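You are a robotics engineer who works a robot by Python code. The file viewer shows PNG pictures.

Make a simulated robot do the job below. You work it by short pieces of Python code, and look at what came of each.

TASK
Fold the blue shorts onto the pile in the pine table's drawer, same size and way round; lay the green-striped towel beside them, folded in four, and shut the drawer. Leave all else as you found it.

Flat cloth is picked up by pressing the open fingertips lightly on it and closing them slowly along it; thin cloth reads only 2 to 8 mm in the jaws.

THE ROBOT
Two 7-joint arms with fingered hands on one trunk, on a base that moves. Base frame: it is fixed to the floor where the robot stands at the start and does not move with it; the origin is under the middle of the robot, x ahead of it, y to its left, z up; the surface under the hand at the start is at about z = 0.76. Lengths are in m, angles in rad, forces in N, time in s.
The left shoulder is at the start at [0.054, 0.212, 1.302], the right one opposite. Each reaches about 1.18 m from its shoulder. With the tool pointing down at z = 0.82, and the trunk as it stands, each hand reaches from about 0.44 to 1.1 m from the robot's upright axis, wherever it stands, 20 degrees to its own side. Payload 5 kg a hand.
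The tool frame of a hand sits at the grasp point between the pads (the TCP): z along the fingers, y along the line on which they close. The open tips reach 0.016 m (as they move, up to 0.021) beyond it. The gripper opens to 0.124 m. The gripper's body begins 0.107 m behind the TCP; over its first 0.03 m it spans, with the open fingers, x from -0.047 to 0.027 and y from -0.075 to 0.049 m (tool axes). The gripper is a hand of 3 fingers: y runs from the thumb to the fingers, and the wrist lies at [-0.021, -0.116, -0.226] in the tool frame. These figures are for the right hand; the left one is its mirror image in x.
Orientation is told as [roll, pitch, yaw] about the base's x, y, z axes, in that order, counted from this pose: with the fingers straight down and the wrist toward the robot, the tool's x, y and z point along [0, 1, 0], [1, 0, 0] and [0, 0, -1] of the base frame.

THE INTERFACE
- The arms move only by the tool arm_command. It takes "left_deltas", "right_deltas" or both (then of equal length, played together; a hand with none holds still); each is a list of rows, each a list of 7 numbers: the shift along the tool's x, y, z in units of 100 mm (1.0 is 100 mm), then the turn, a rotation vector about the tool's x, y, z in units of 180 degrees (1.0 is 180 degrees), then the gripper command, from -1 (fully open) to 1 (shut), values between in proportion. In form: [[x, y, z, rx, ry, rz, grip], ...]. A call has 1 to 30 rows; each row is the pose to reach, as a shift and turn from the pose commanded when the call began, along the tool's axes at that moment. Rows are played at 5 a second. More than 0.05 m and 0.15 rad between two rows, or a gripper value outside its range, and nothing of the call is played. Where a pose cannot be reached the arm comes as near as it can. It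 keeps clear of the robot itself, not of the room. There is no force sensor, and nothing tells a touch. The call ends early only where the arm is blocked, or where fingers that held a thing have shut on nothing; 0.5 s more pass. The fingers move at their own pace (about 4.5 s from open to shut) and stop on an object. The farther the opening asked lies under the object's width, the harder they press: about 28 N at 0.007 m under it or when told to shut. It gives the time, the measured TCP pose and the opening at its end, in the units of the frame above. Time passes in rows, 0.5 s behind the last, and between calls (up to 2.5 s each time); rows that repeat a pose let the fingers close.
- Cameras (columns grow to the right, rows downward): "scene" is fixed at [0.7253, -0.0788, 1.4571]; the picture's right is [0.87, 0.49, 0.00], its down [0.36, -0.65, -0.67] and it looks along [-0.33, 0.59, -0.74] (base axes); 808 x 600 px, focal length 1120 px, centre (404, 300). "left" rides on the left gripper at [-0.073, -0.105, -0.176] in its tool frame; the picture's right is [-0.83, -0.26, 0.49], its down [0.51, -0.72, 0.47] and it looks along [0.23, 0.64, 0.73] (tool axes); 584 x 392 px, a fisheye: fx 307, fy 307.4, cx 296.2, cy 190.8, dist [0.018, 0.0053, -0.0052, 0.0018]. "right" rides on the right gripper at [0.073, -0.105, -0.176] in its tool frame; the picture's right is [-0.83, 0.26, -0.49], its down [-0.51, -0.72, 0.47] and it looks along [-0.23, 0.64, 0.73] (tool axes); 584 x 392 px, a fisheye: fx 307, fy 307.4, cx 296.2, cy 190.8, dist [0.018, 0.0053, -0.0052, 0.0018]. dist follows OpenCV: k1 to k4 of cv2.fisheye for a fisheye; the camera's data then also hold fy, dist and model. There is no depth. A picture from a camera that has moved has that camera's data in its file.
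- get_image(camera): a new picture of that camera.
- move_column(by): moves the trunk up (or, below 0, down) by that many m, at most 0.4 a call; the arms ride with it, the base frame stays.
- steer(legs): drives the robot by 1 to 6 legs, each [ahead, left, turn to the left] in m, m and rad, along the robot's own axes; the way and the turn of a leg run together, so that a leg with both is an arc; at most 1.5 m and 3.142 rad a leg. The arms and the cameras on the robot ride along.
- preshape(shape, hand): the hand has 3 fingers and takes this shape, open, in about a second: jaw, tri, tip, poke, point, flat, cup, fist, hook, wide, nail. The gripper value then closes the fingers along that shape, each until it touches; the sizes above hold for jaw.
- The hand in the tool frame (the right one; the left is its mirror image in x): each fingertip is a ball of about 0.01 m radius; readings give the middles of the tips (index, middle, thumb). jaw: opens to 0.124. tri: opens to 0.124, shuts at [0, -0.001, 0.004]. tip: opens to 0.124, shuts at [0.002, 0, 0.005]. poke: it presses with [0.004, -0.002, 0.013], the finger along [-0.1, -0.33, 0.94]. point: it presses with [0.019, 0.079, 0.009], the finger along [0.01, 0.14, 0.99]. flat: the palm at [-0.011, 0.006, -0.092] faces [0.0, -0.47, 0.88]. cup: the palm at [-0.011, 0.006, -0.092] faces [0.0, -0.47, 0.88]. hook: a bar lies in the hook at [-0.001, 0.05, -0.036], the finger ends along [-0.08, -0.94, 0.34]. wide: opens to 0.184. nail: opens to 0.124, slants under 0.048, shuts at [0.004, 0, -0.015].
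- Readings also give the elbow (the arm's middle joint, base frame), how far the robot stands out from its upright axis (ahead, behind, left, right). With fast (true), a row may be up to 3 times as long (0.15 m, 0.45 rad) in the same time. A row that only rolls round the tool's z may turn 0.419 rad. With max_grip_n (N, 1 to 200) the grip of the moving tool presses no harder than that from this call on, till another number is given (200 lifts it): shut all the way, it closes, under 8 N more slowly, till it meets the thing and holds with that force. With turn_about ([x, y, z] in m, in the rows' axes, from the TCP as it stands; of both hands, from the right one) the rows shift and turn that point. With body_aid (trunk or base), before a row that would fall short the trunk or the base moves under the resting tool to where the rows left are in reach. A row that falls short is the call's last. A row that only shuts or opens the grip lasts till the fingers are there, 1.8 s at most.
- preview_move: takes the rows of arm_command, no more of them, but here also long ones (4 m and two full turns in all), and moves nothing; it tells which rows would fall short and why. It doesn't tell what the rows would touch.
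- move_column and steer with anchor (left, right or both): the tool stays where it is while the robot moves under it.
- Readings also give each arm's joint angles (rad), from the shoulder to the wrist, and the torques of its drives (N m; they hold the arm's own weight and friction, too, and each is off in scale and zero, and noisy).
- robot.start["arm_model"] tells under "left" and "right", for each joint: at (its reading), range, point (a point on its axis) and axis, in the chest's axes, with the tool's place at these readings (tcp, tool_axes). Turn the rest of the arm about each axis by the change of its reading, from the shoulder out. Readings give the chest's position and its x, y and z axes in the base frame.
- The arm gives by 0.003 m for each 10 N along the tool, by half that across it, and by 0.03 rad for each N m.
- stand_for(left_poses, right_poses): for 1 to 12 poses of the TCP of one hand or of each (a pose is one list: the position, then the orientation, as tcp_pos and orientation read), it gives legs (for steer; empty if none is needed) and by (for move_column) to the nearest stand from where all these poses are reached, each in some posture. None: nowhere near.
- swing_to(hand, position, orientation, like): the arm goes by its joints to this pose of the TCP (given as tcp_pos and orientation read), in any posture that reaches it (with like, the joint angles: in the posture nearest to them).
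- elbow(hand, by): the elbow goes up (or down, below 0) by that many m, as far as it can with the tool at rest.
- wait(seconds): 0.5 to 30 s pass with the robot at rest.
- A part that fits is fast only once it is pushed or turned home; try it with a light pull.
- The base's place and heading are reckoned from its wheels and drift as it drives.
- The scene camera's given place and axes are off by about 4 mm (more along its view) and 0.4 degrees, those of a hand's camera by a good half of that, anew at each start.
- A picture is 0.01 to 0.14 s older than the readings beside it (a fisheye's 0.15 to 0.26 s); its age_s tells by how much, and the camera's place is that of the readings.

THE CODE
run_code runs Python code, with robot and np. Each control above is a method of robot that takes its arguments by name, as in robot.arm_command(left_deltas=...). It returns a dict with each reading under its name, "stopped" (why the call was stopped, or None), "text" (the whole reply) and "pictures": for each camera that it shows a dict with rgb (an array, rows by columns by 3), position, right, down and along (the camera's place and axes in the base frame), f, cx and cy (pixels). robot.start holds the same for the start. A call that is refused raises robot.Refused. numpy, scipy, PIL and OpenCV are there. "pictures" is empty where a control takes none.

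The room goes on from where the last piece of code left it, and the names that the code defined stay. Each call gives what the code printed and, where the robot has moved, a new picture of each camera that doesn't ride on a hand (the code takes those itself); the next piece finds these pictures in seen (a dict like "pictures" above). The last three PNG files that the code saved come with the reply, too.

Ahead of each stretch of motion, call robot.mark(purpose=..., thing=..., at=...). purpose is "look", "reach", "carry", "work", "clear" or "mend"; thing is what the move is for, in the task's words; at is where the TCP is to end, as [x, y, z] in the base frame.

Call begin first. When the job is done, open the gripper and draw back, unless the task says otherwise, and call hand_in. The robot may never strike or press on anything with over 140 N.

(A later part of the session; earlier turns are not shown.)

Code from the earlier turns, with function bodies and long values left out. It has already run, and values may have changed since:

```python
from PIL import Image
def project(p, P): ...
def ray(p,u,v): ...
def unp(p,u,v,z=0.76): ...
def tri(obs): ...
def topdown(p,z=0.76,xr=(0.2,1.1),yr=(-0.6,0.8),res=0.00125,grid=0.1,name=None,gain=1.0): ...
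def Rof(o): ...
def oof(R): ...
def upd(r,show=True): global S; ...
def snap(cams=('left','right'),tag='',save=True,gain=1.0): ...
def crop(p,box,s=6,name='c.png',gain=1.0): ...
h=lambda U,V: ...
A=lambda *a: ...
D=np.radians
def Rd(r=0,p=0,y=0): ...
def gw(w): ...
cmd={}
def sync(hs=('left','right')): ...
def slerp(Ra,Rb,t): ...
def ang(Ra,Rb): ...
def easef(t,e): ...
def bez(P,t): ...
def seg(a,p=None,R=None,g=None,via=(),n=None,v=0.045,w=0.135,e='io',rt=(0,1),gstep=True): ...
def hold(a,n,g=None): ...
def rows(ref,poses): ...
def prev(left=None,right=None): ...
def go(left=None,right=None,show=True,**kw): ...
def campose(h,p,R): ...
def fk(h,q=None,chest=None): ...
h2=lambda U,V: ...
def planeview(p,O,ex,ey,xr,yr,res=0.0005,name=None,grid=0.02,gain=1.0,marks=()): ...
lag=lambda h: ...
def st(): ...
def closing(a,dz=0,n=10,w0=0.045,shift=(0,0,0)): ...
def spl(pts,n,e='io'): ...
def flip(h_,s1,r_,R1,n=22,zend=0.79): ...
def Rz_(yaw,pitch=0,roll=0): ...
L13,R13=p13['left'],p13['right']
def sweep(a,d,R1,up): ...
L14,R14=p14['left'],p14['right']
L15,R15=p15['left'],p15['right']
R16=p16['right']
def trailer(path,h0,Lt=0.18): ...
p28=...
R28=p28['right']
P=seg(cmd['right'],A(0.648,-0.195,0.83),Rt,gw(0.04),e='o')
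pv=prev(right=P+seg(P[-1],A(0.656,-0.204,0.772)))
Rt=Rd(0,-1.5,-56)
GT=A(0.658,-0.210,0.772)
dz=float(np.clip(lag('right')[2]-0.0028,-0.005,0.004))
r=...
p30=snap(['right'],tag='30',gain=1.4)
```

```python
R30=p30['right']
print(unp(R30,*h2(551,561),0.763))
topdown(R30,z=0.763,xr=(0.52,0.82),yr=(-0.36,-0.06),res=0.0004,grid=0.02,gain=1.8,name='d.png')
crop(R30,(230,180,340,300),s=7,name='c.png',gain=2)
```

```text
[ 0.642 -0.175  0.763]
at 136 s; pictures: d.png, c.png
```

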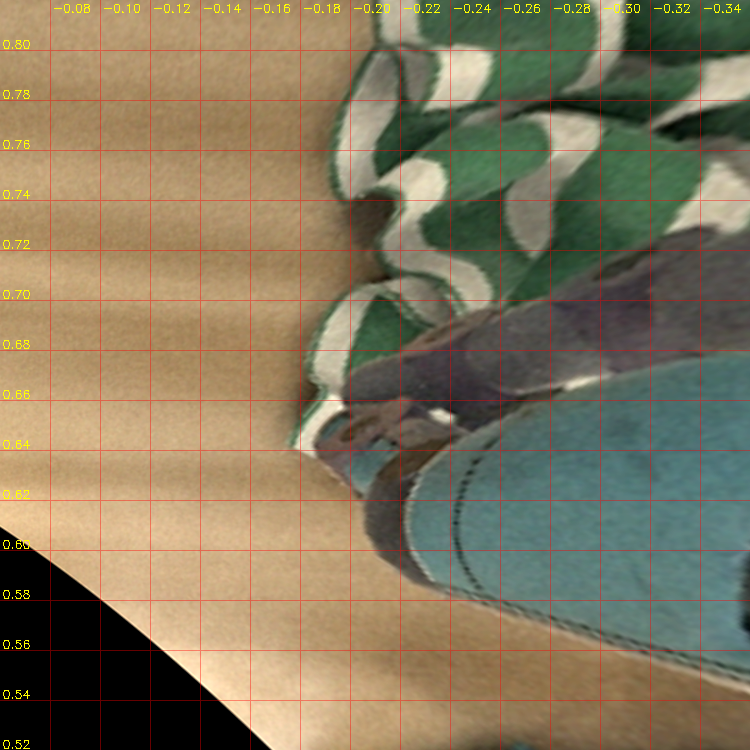

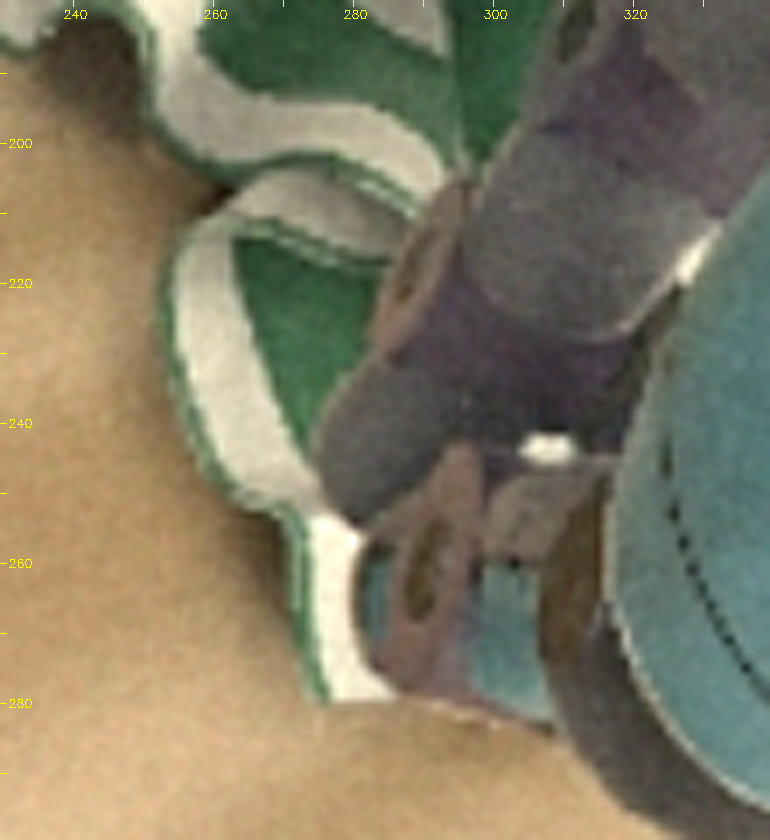

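```python
Rt=Rd(0,-2,-68); GT=A(0.667,-0.235,0.7735)
robot.mark(purpose='mend',thing="green-striped towel",at=list(GT))
P=seg(cmd['right'],GT+A(0,0,0.035),Rt,gw(0.07),n=11,e='io'); P+=seg(P[-1],GT,n=3,e='o')
pv=prev(right=P)
if 'every row' in pv['text']:
    r=go(right=P); st()
    p31=snap(['right'],tag='31',gain=1.6)
    dz=float(np.clip(lag('right')[2]-0.002,-0.005,0.004)); print('dz',dz)
    r=go(right=closing(cmd['right'],dz,n=15,w0=0.07)); st()
    p32=snap(['right'],tag='32',gain=1.6)
```

```text
right hand would fall short: row 10, 11, 12, 13, 14 (row 10: the arm is stretched; short by 0.007 m and 0.017 rad; the last pose is in reach with the trunk moved by -0.05 m; with body_aid the robot looks for a place from which the rows are in reach)
right fingertips at the last pose, as now bent (base frame): [[0.678, -0.238, 0.769], [0.654, -0.244, 0.77], [0.664, -0.23, 0.771]]
at 136 s; pictures: scene
```

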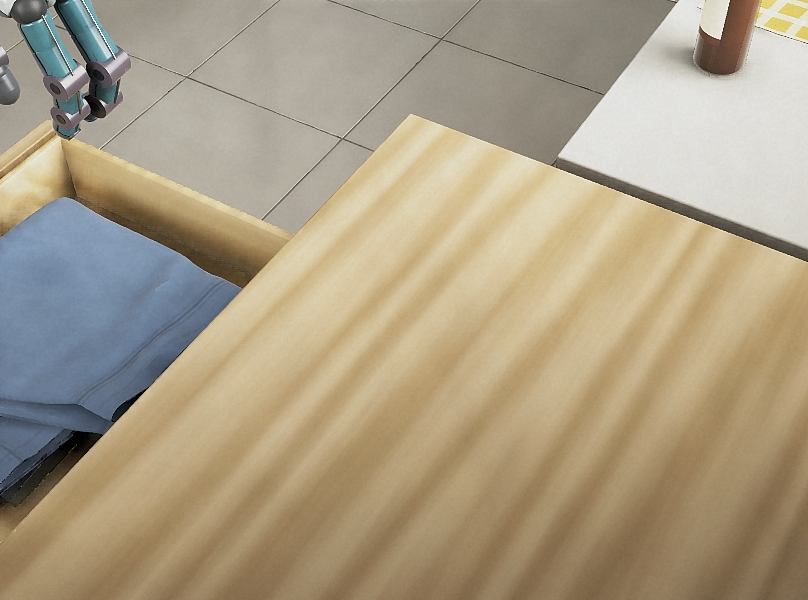

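```python
ok=None
for yaw in(-62,-57,-52,-47):
    Rt=Rd(0,-2,yaw); GT=A(0.647,-0.194,0.7735)+0.0425*A(np.cos(D(yaw)),np.sin(D(yaw)),0)
    P=seg(cmd['right'],GT+A(-0.004,0.004,0.03),Rt,gw(0.065),n=11,e='io'); P+=seg(P[-1],GT,n=3,e='o')
    pv=prev(right=P)
    if 'every row' in pv['text']: ok=yaw; break
print(ok,GT)
if ok:
    robot.mark(purpose='mend',thing="green-striped towel",at=list(GT))
    r=go(right=P); st()
    p31=snap(['right'],tag='31',gain=1.6)
    dz=float(np.clip(lag('right')[2]-0.002,-0.005,0.004)); print('dz',dz)
    r=go(right=closing(cmd['right'],dz,n=14,w0=0.065)); st()
    p32=snap(['right'],tag='32',gain=1.6)
```

```text
right hand would fall short: row 12, 13, 14 (row 12: the arm is stretched; short by 0.01 m and 0.0 rad; the last pose is in reach with the trunk moved by -0.05 m; with body_aid the robot looks for a place from which the rows are in reach)
right fingertips at the last pose, as now bent (base frame): [[0.678, -0.233, 0.769], [0.655, -0.242, 0.77], [0.664, -0.227, 0.771]]
right hand would fall short: row 13, 14 (row 13: the arm is stretched; short by 0.01 m and 0.0 rad; the last pose is in reach with the trunk moved by -0.05 m; with body_aid the robot looks for a place from which the rows are in reach)
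right fingertips at the last pose, as now bent (base frame): [[0.681, -0.23, 0.769], [0.659, -0.241, 0.77], [0.666, -0.226, 0.771]]
right hand would fall short: row 13, 14 (row 13: the arm is stretched; short by 0.005 m and 0.0 rad; the last pose is in reach with the trunk moved by -0.15 m; with body_aid the robot looks for a place from which the rows are in reach)
right fingertips at the last pose, as now bent (base frame): [[0.684, -0.227, 0.769], [0.663, -0.24, 0.77], [0.669, -0.224, 0.771]]
right hand would fall short: row 14 (row 14: the arm is stretched; short by 0.005 m and 0.0 rad; the last pose is in reach with the trunk moved by -0.15 m; with body_aid the robot looks for a place from which the rows are in reach)
right fingertips at the last pose, as now bent (base frame): [[0.687, -0.224, 0.769], [0.667, -0.239, 0.77], [0.672, -0.222, 0.771]]
None [ 0.676 -0.225  0.773]
at 136 s; pictures: scene
```

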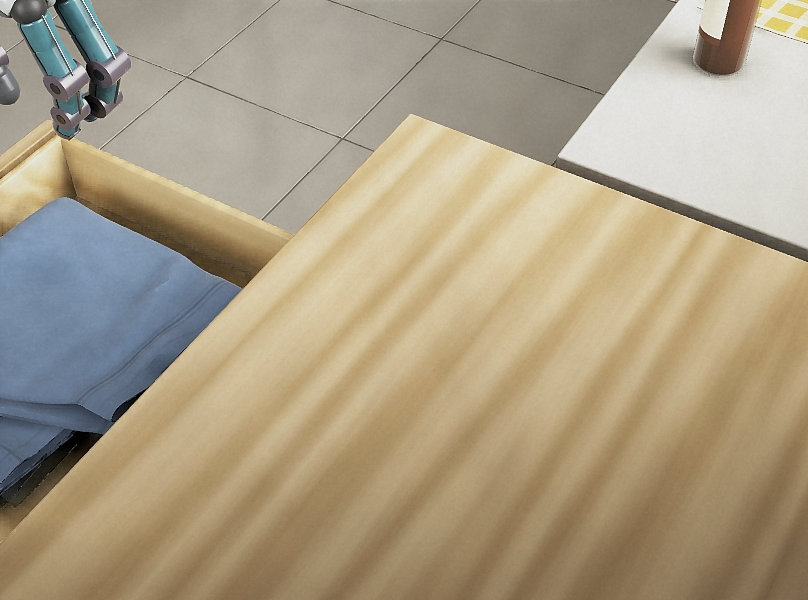

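```python
yaw=-60
Rt=Rd(6,-3,yaw); GT=A(0.646,-0.193,0.774)+0.0425*A(np.cos(D(yaw)),np.sin(D(yaw)),0)
P=seg(cmd['right'],GT+A(-0.004,0.004,0.03),Rt,gw(0.065),n=11,e='io'); P+=seg(P[-1],GT,n=3,e='o')
pv=prev(right=P+seg(P[-1],GT-A(0,0,0.004)))
if 'every row' in pv['text']:
    robot.mark(purpose='mend',thing="green-striped towel",at=list(GT))
    r=go(right=P); st()
    p31=snap(['right'],tag='31',gain=1.6)
    dz=float(np.clip(lag('right')[2]-0.002,-0.004,0.004)); print('dz',dz)
    r=go(right=closing(cmd['right'],dz,n=14,w0=0.065)); st()
    p32=snap(['right'],tag='32',gain=1.6)
```

```text
every row is in reach
right fingertips at the last pose, as now bent (base frame): [[0.679, -0.231, 0.767], [0.656, -0.241, 0.765], [0.664, -0.226, 0.767]]
t 138.9 stopped: None
  left [0.1801, 0.3617, 0.9605] [-0.002, 0.0, -0.009] w 0.0435 elb [-0.122, 0.651, 0.886]
  right [0.6666, -0.2297, 0.7768] [0.103, -0.053, -1.047] w 0.0653 elb [0.1409, -0.0568, 1.0883]
  base [-0.328, 0.2532, -0.002] chest [-0.2949, 0.2582, 1.3097] trunk [-0.491, 0.073] out [1.05, 0.26, 0.48, 0.58]
left lag mm [ 0.7  0.3 -0.5] rot [0. 0. 0.] w 0.0435 [[-0.0077, 0.0322, 0.0048], [0.0163, 0.032, 0.0049], [-0.0002, -0.0329, 0.0036]] [22.78, 4.69, 7.15, 8.98, -0.59, 1.34, 0.24]
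right lag mm [-0.7  0.1  2.8] rot [-0.001  0.001  0.   ] w 0.0653 [[0.009, 0.0421, 0.0047], [-0.016, 0.0422, 0.0044], [-0.0004, -0.044, 0.0038]] [45.79, 5.56, 0.88, 18.76, -0.64, 0.29, -0.16]
dz 0.0008000000000000246
t 143.9 stopped: None
  left [0.1807, 0.3614, 0.9604] [-0.002, 0.0, -0.009] w 0.0435 elb [-0.122, 0.651, 0.886]
  right [0.6671, -0.2297, 0.7754] [0.101, -0.054, -1.047] w 0.0045 elb [0.1409, -0.0568, 1.0883]
  base [-0.328, 0.2532, -0.002] chest [-0.2941, 0.2577, 1.3095] trunk [-0.491, 0.073] out [1.04, 0.26, 0.48, 0.56]
left lag mm [ 1.3  0.  -0.6] rot [0. 0. 0.] w 0.0435 [[-0.0077, 0.0322, 0.0048], [0.0163, 0.032, 0.0049], [-0.0002, -0.0329, 0.0036]] [22.56, 3.78, 6.91, 9.07, -0.66, 1.27, 0.16]
right lag mm [-0.1  0.1  0.6] rot [-0.003  0.002 -0.   ] w 0.0045 [[0.009, 0.0097, 0.0034], [-0.0151, 0.0055, 0.0009], [-0.0007, -0.0008, -0.0007]] [48.59, 4.95, 1.07, 21.98, -0.8, 0.48, 0.08]
at 144 s; pictures: scene, right31.png, right32.png
```

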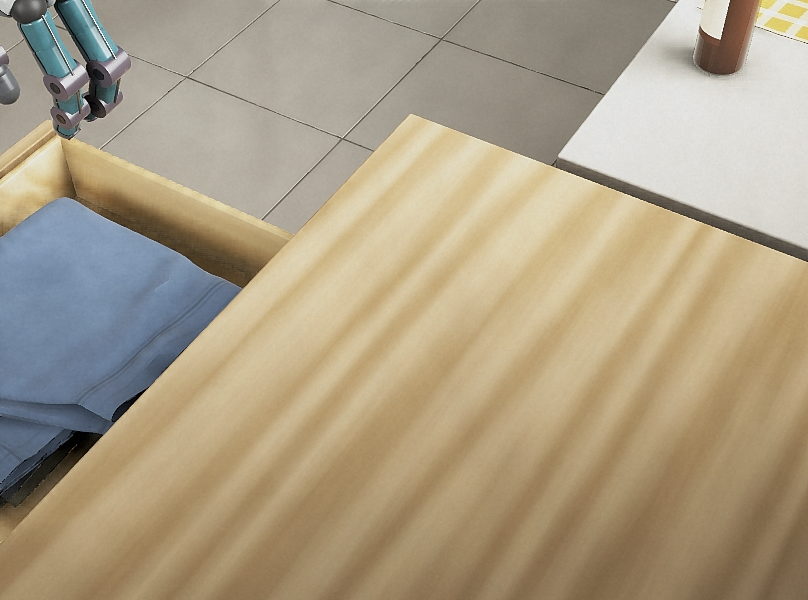

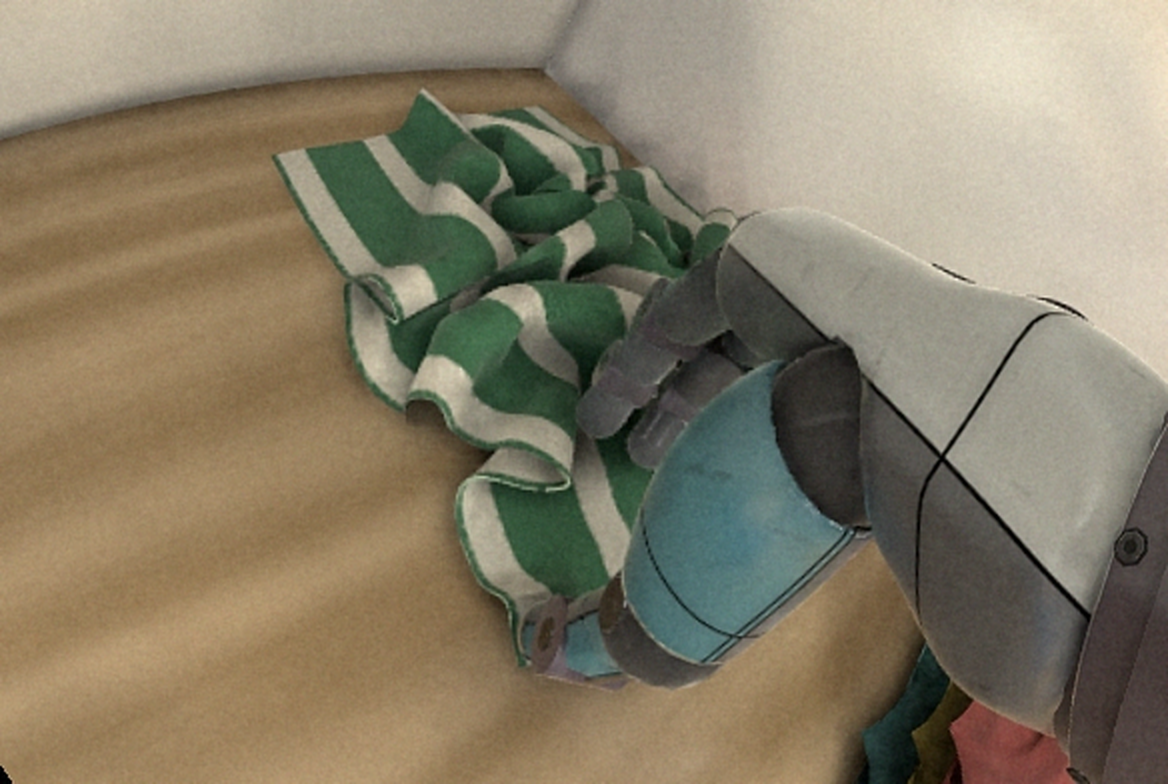

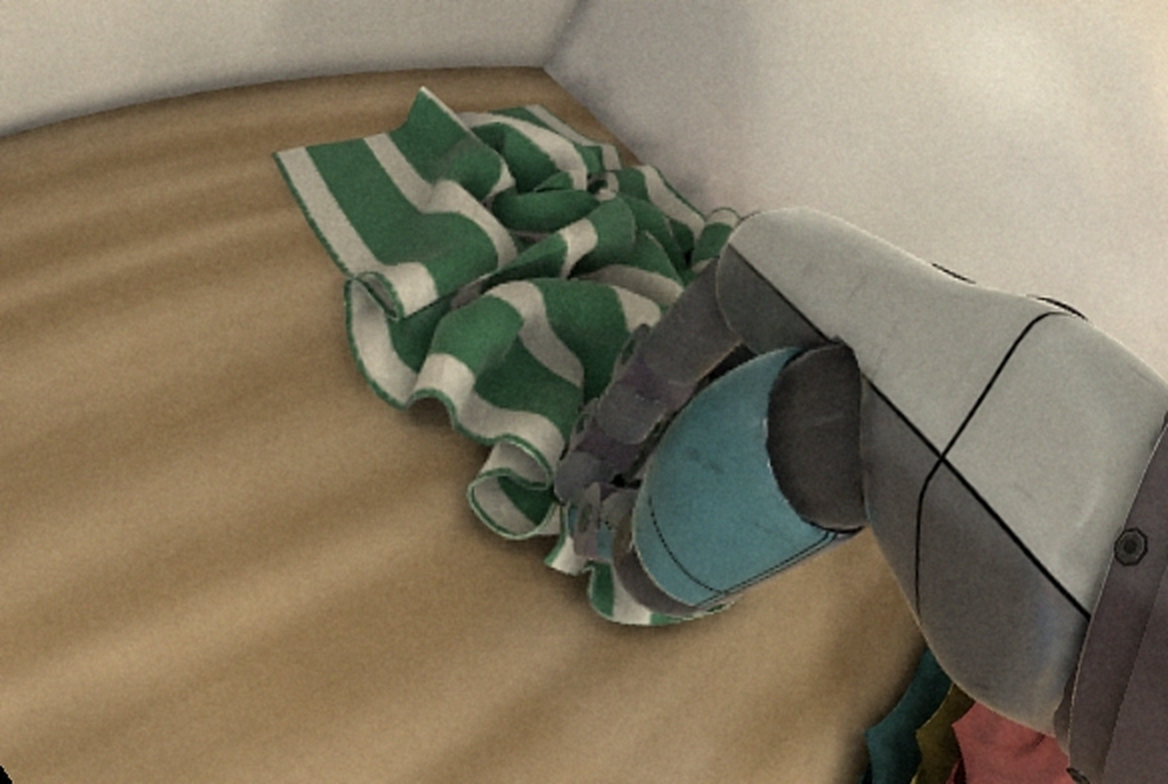

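```python
crop(p32['right'],(230,200,380,320),s=7,name='c.png',gain=2.2)
r=go(right=seg(cmd['right'],cmd['right'][0]+A(-0.005,0.01,0.03),n=6,e='lin')); st()
p33=snap(['right'],tag='33',gain=1.6)
```

```text
t 145.6 stopped: stopped in row 6 (right hand): the held thing left the tool; the commanded pose is now the measured one
  left [0.1807, 0.3615, 0.9605] [-0.002, 0.0, -0.009] w 0.0435 elb [-0.122, 0.651, 0.886]
  right [0.6626, -0.2198, 0.8054] [0.101, -0.054, -1.047] w 0.0 elb [0.126, -0.0559, 1.06]
  base [-0.328, 0.2532, -0.002] chest [-0.2942, 0.2578, 1.3096] trunk [-0.491, 0.073] out [1.03, 0.26, 0.48, 0.54]
STOPPED stopped in row 6 (right hand): the held thing left the tool; the commanded pose is now the measured one
left lag mm [ 1.3  0.1 -0.5] rot [0. 0. 0.] w 0.0435 [[-0.0077, 0.0322, 0.0048], [0.0163, 0.032, 0.0049], [-0.0002, -0.0329, 0.0036]] [21.16, 5.26, 6.84, 9.02, -0.84, 1.36, 0.19]
right lag mm [0. 0. 0.] rot [0. 0. 0.] w 0.0 [[0.0081, 0.007, 0.005], [-0.0151, 0.0049, 0.0032], [-0.001, -0.0046, 0.0033]] [48.37, 5.76, 0.81, 20.78, -0.82, 0.57, -0.02]
at 146 s; pictures: scene, c.png, right33.png
```

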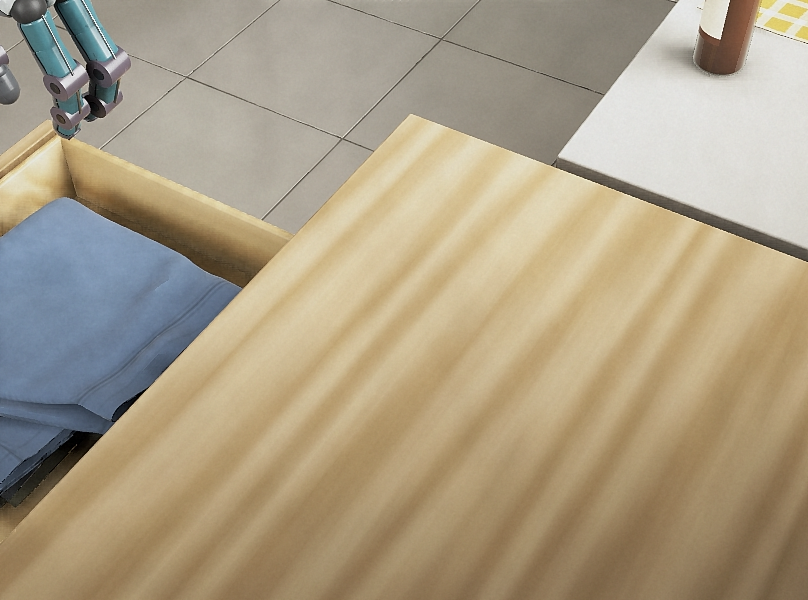

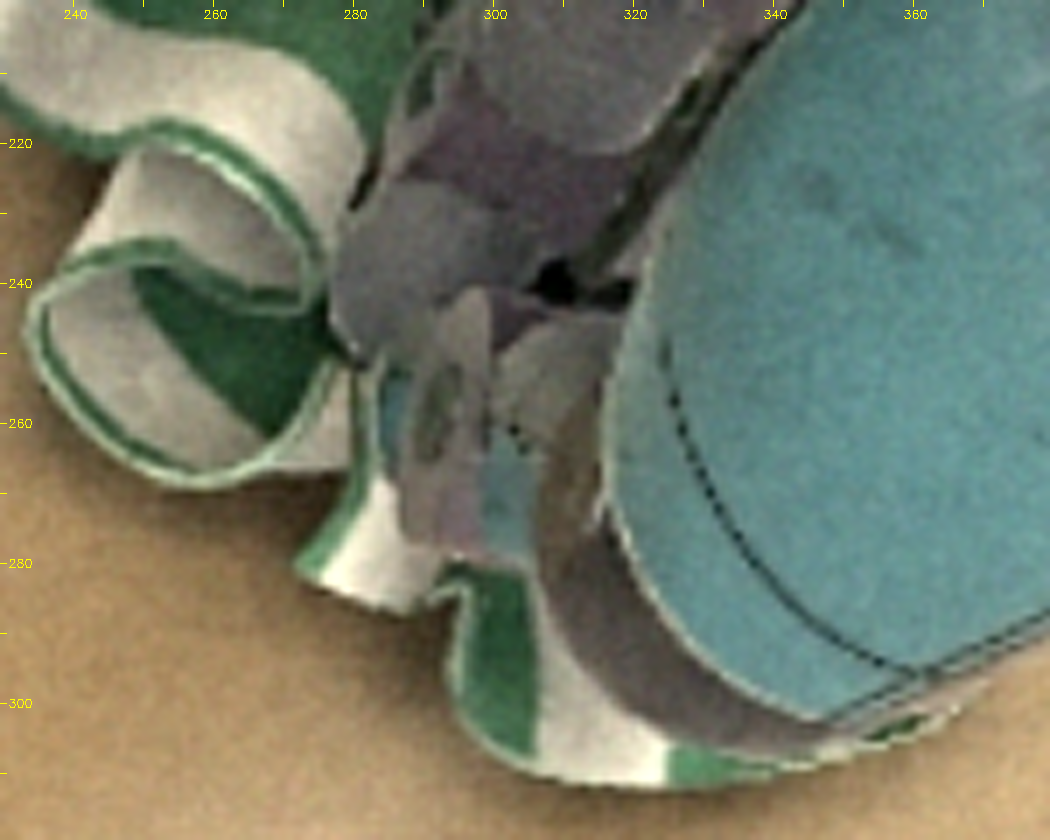

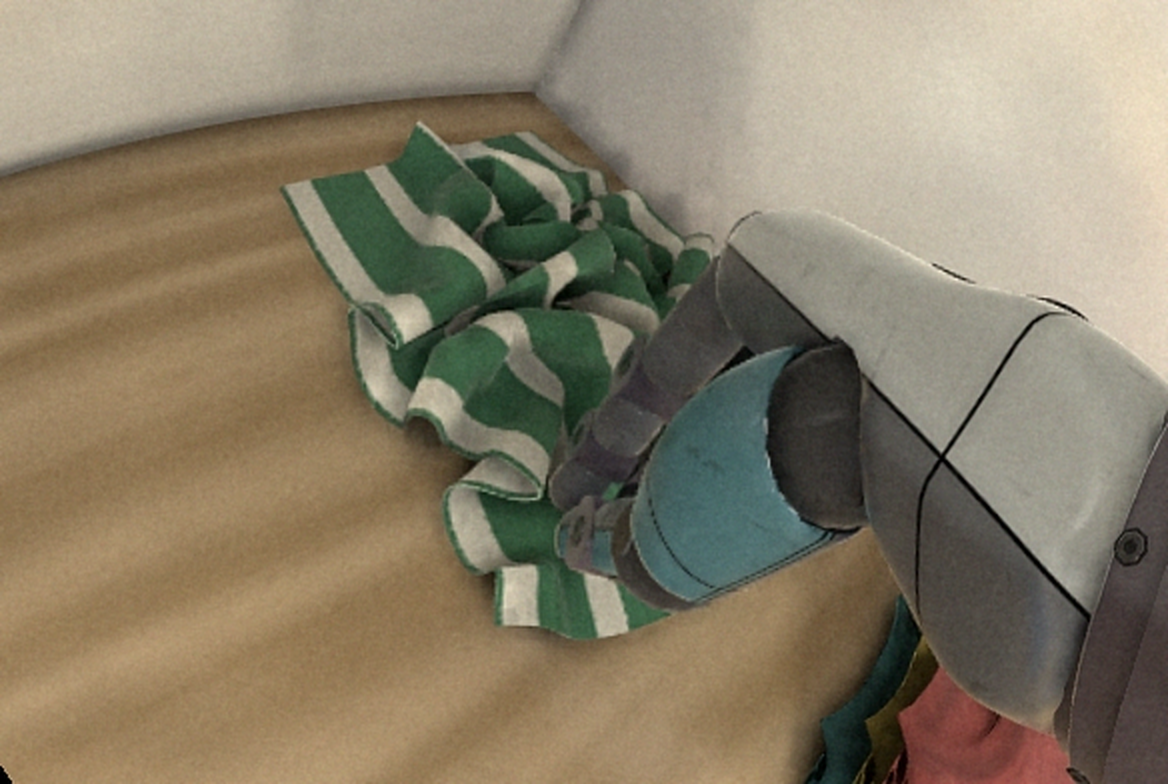

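```python
R33=p33['right']
print([unp(R33,*h2(*a),z) for a,z in[((497,625),0.763),((497,570),0.775),((575,637),0.763)]])
topdown(R33,z=0.765,xr=(0.55,0.82),yr=(-0.36,-0.09),res=0.00035,grid=0.02,gain=1.8,name='d.png')
```

```text
[array([ 0.654, -0.18 ,  0.763]), array([ 0.669, -0.189,  0.775]), array([ 0.631, -0.202,  0.763])]
at 146 s; pictures: d.png
```

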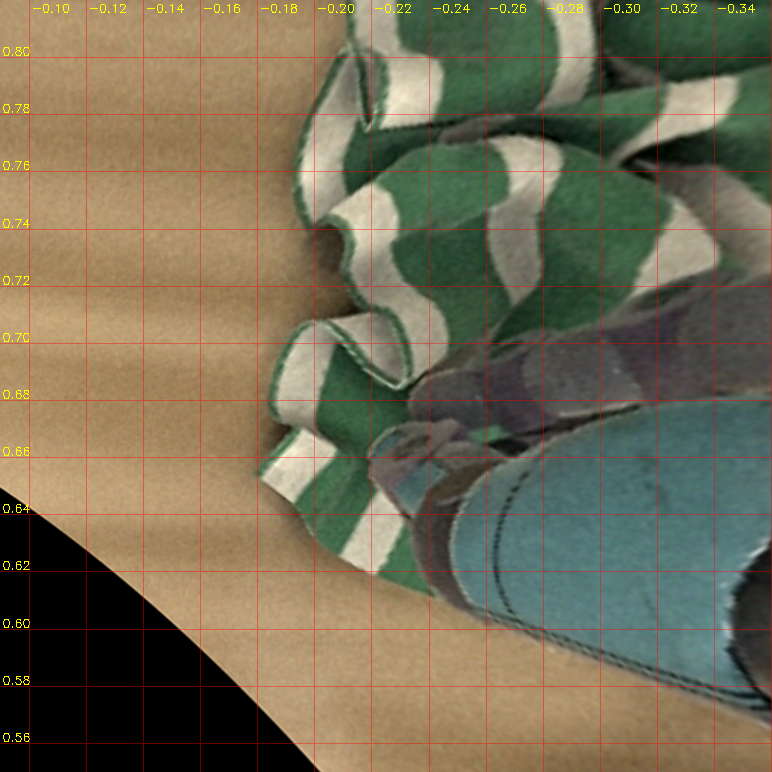

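```python
yaw=-25
Rt=Rd(0,0.5,yaw); GT=A(0.676,-0.222,0.773)
P=seg(cmd['right'],GT+A(-0.004,0.002,0.036),Rt,gw(0.06),n=11,e='io'); P+=seg(P[-1],GT,n=3,e='o')
pv=prev(right=P+seg(P[-1],GT-A(0,0,0.004)))
if 'every row' in pv['text']:
    robot.mark(purpose='mend',thing="green-striped towel",at=list(GT))
    r=go(right=P); st()
    p34=snap(['right'],tag='34',gain=1.6)
    dz=float(np.clip(lag('right')[2]-0.003,-0.004,0.004)); print('dz',dz)
    r=go(right=closing(cmd['right'],dz,n=13,w0=0.06)); st()
    p35=snap(['right'],tag='35',gain=1.6)
```

```text
every row is in reach
right fingertips at the last pose, as now bent (base frame): [[0.686, -0.218, 0.764], [0.674, -0.238, 0.765], [0.671, -0.221, 0.766]]
t 149.3 stopped: None
  left [0.1803, 0.3618, 0.9605] [-0.002, 0.0, -0.009] w 0.0435 elb [-0.122, 0.651, 0.886]
  right [0.6758, -0.2213, 0.7753] [0.0, 0.004, -0.436] w 0.06 elb [0.1569, -0.0781, 1.1362]
  base [-0.328, 0.2532, -0.002] chest [-0.2948, 0.2581, 1.3096] trunk [-0.491, 0.073] out [1.08, 0.26, 0.48, 0.54]
left lag mm [ 0.9  0.4 -0.5] rot [0. 0. 0.] w 0.0435 [[-0.0077, 0.0322, 0.0048], [0.0163, 0.032, 0.0049], [-0.0002, -0.0329, 0.0036]] [22.37, 4.02, 6.57, 8.36, -0.64, 1.37, 0.3]
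right lag mm [-0.2  0.7  2.3] rot [-0.002 -0.004  0.   ] w 0.06 [[0.0089, 0.0388, 0.0044], [-0.0156, 0.039, 0.0049], [0.0004, -0.0422, 0.0043]] [46.24, 4.7, 0.89, 18.31, -0.13, 0.55, -0.07]
dz -0.0007000000000000313
t 153.8 stopped: None
  left [0.1803, 0.3618, 0.9605] [-0.003, 0.0, -0.009] w 0.0435 elb [-0.122, 0.651, 0.886]
  right [0.6754, -0.2211, 0.7745] [-0.002, 0.007, -0.436] w 0.0086 elb [0.1631, -0.0769, 1.1509]
  base [-0.328, 0.2532, -0.002] chest [-0.2945, 0.2581, 1.3095] trunk [-0.491, 0.073] out [1.06, 0.26, 0.48, 0.54]
left lag mm [ 0.9  0.4 -0.5] rot [-0.001  0.    -0.   ] w 0.0435 [[-0.0077, 0.0322, 0.0048], [0.0163, 0.032, 0.0049], [-0.0002, -0.0329, 0.0036]] [23.63, 5.59, 7.8, 8.0, -0.81, 1.3, 0.14]
right lag mm [-0.6  0.9  2.2] rot [-0.003 -0.001  0.   ] w 0.0086 [[0.0077, 0.0114, 0.0041], [-0.0154, 0.014, 0.0047], [0.0008, -0.0077, 0.0015]] [46.66, 4.94, 0.88, 17.94, 0.05, 0.29, -0.25]
at 154 s; pictures: scene, right34.png, right35.png
```

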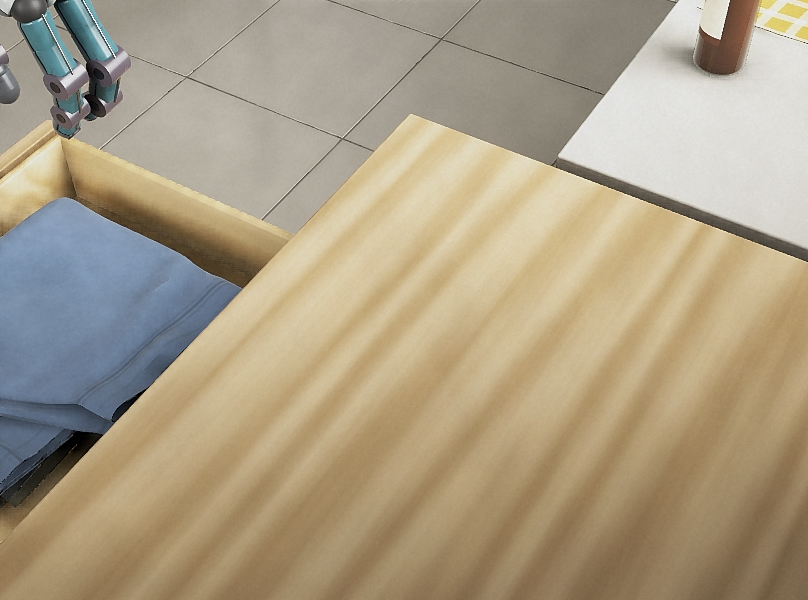

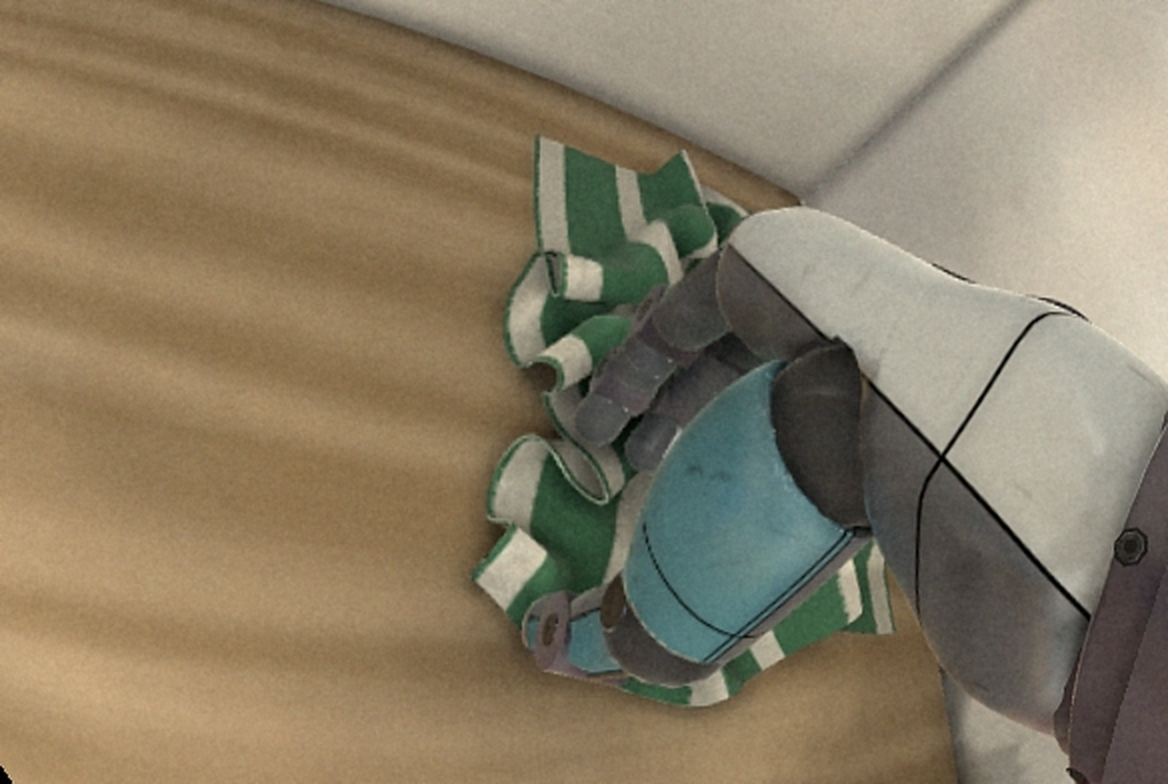

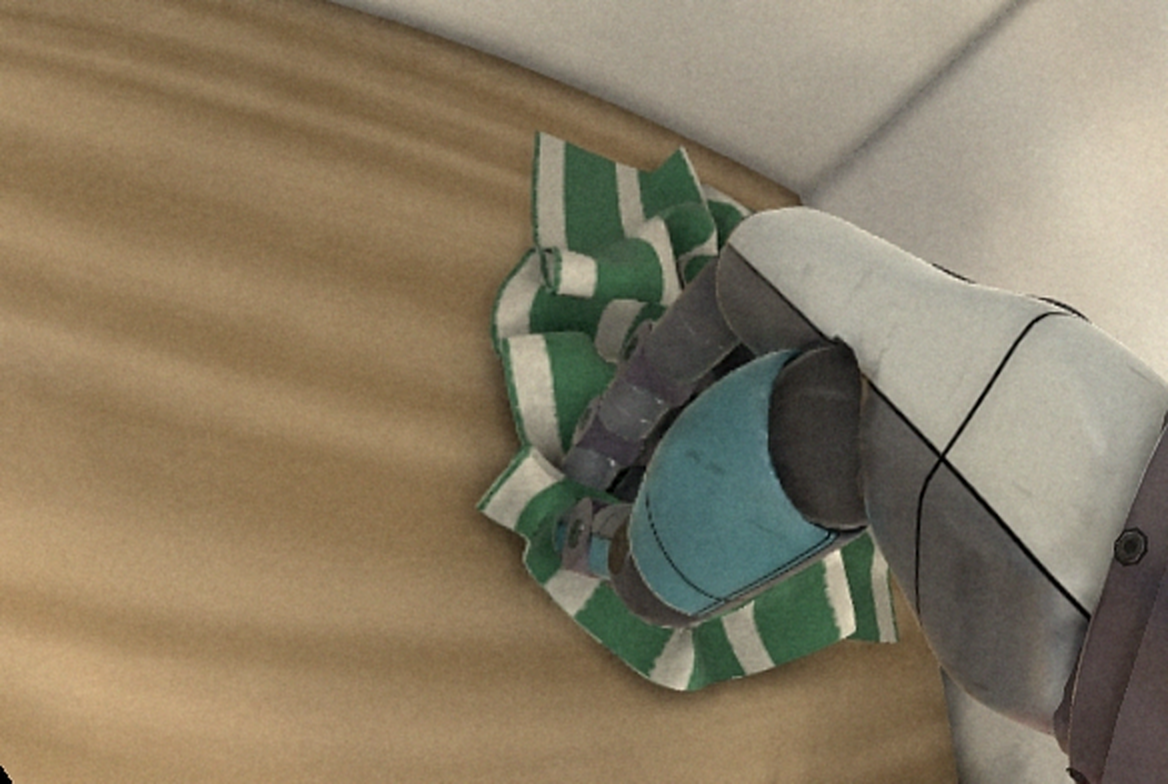

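```python
robot.mark(purpose='carry',thing="green-striped towel",at=[0.46,0.50,0.81])
P=seg(cmd['right'],cmd['right'][0]+A(-0.008,0.015,0.025),n=4,e='i')
P+=seg(P[-1],A(0.46,0.50,0.81),Rd(0,0,-15),via=[A(0.63,-0.02,0.83),A(0.52,0.2,0.82)],v=0.04,e='io')
PL=seg(cmd['left'],A(0.20,0.68,0.97),Rd(0,0,-15),n=16)
print(len(P))
pv=prev(right=P,left=PL)
if 'every row' in pv['text']:
    r=go(right=P,left=PL); st()
    p36=snap(tag='36')
```

```text
28
every row is in reach
left fingertips at the last pose, as now bent (base frame): [[0.23, 0.664, 0.965], [0.236, 0.687, 0.965], [0.169, 0.688, 0.966]]
right fingertips at the last pose, as now bent (base frame): [[0.474, 0.505, 0.806], [0.468, 0.481, 0.806], [0.452, 0.503, 0.809]]
t 160.2 stopped: None
  left [0.2013, 0.6803, 0.9691] [-0.002, 0.0, -0.263] w 0.0435 elb [-0.283, 0.83, 0.9863]
  right [0.46, 0.4998, 0.8092] [-0.003, -0.002, -0.264] w 0.0056 elb [0.12, 0.1271, 1.044]
  base [-0.328, 0.2532, -0.002] chest [-0.2941, 0.2579, 1.3097] trunk [-0.491, 0.073] out [0.85, 0.26, 0.67, 0.28]
left lag mm [ 1.3  0.3 -0.9] rot [-0.002  0.001 -0.001] w 0.0435 [[-0.0077, 0.0322, 0.0048], [0.0163, 0.032, 0.0049], [-0.0002, -0.0329, 0.0036]] [14.67, 25.79, 13.04, 6.69, 0.32, 1.34, 0.16]
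right lag mm [ 0.  -0.2 -0.8] rot [-0.003 -0.001 -0.002] w 0.0056 [[0.0092, 0.0122, 0.0052], [-0.0151, 0.0107, 0.004], [0.0018, -0.008, 0.0022]] [40.87, -8.98, 12.23, 14.94, -1.32, 0.12, -0.03]
at 160 s; pictures: scene, left36.png, right36.png
```

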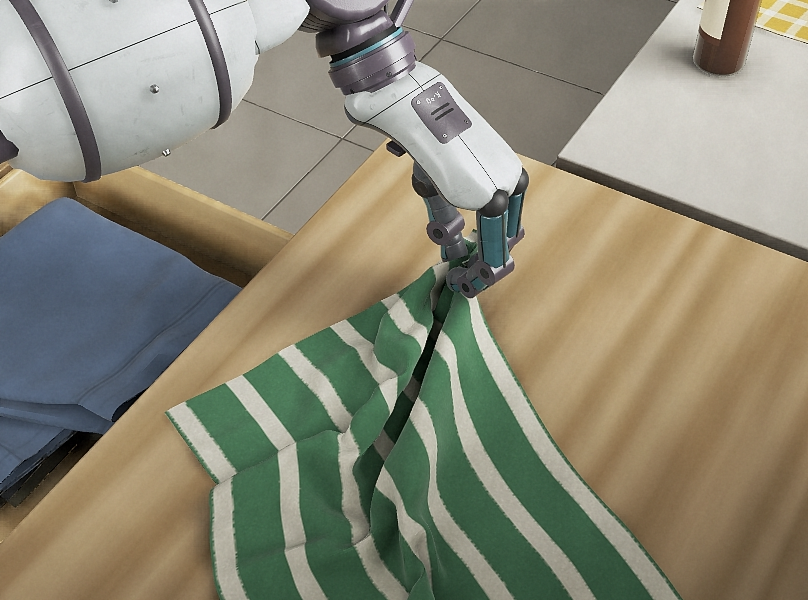

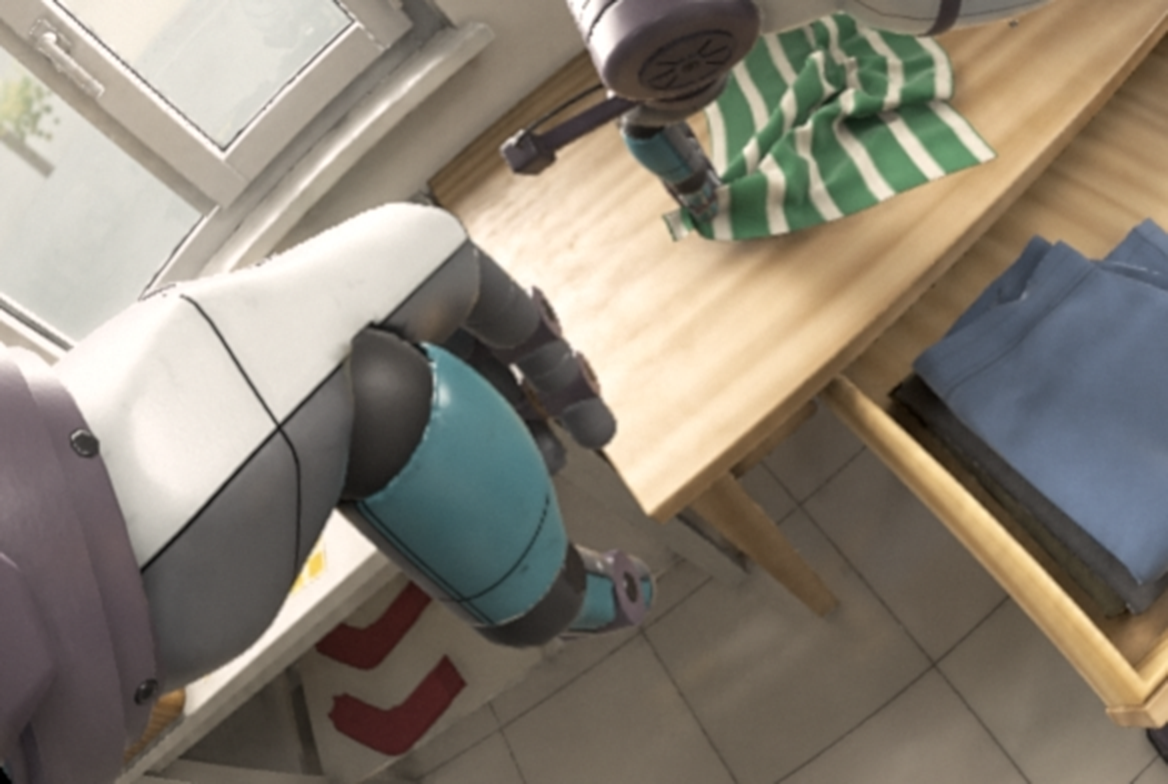

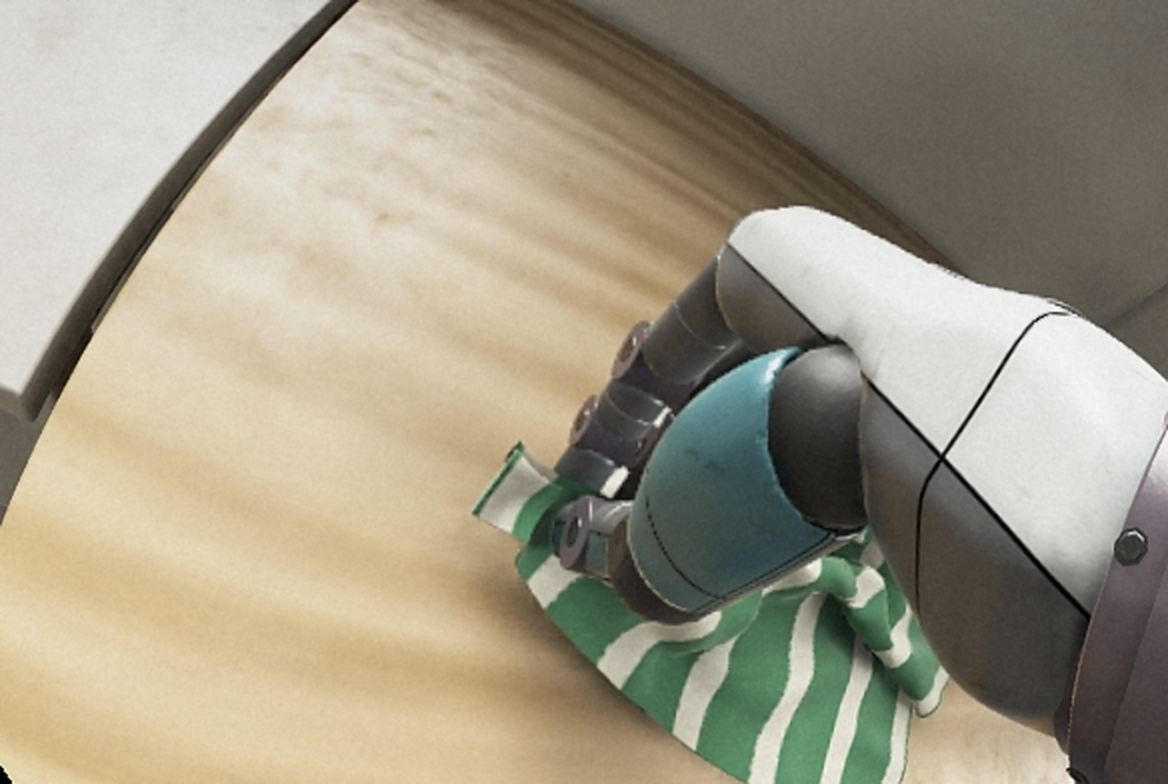

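```python
L36,R36=p36['left'],p36['right']; sc36=seen['scene']
print('c2',tri([(L36,*h2(998,157)),(sc36,165,411)]),unp(sc36,165,411,0.762))
print('c1',tri([(L36,*h2(675,241)),(R36,*h2(473,515))]))
a=topdown(sc36,z=0.764,xr=(0.25,0.85),yr=(-0.05,0.65),res=0.001,grid=0.05,gain=1.1)
b=topdown(L36,z=0.764,xr=(0.25,0.85),yr=(-0.05,0.65),res=0.001,grid=0.05,gain=1.3)
Image.fromarray(np.hstack([a,b])).save('c.png')
```

```text
c2 (array([0.314, 0.283, 0.76 ]), [0.0011612091284428424, 0.0011612091284427817]) [0.314 0.281 0.762]
c1 (array([0.449, 0.541, 0.806]), [0.002885676632506586, 0.0028856766325066124])
at 160 s; pictures: c.png
```

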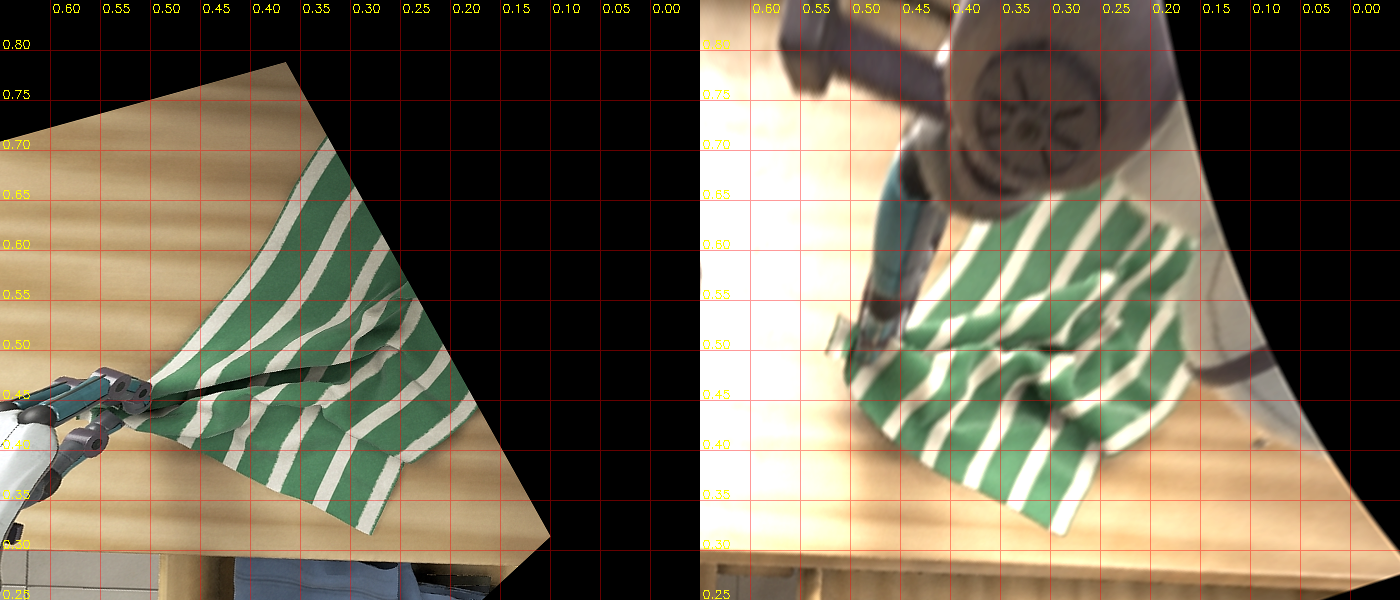

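```python
robot.mark(purpose='clear',thing="green-striped towel",at=[0.34,0.29,0.85])
Rr_=Rd(0,0,-30)
P=seg(cmd['right'],A(0.445,0.515,0.7765),Rr_,n=4,e='o')
for i in range(1,14): P.append((A(0.445,0.515,0.7765)-Rr_[:,1]*0.03*i/13,Rr_,gw(0.07)))
P+=seg(P[-1],A(0.335,0.285,0.85),Rd(0,0,5),gw(0.05),via=[P[-1][0]+A(0,0,0.1),A(0.36,0.35,0.88)],n=11)
pv=prev(right=P)
if 'every row' in pv['text']:
    r=go(right=P); st()
    p37=snap(tag='37')
```

```text
every row is in reach
right fingertips at the last pose, as now bent (base frame): [[0.346, 0.295, 0.845], [0.347, 0.271, 0.846], [0.327, 0.287, 0.848]]
t 166.2 stopped: None
  left [0.2011, 0.6801, 0.9694] [-0.002, -0.001, -0.263] w 0.0435 elb [-0.2841, 0.83, 0.986]
  right [0.3343, 0.2845, 0.8498] [0.003, -0.003, 0.089] w 0.0494 elb [0.105, -0.1739, 1.1101]
  base [-0.328, 0.2532, -0.002] chest [-0.2944, 0.2576, 1.31] trunk [-0.491, 0.073] out [0.75, 0.26, 0.66, 0.51]
left lag mm [ 1.1  0.1 -0.6] rot [-0.002 -0.    -0.001] w 0.0435 [[-0.0077, 0.0322, 0.0048], [0.0163, 0.032, 0.0049], [-0.0002, -0.0329, 0.0036]] [16.19, 25.27, 11.81, 7.33, 0.17, 1.41, 0.26]
right lag mm [-0.7 -0.5 -0.2] rot [ 0.003 -0.003  0.002] w 0.0494 [[0.008, 0.0348, 0.0051], [-0.0162, 0.0356, 0.0047], [-0.001, -0.0358, 0.0052]] [36.49, 0.57, 16.05, 9.25, -1.17, 0.18, 0.1]
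at 166 s; pictures: scene, left37.png, right37.png
```

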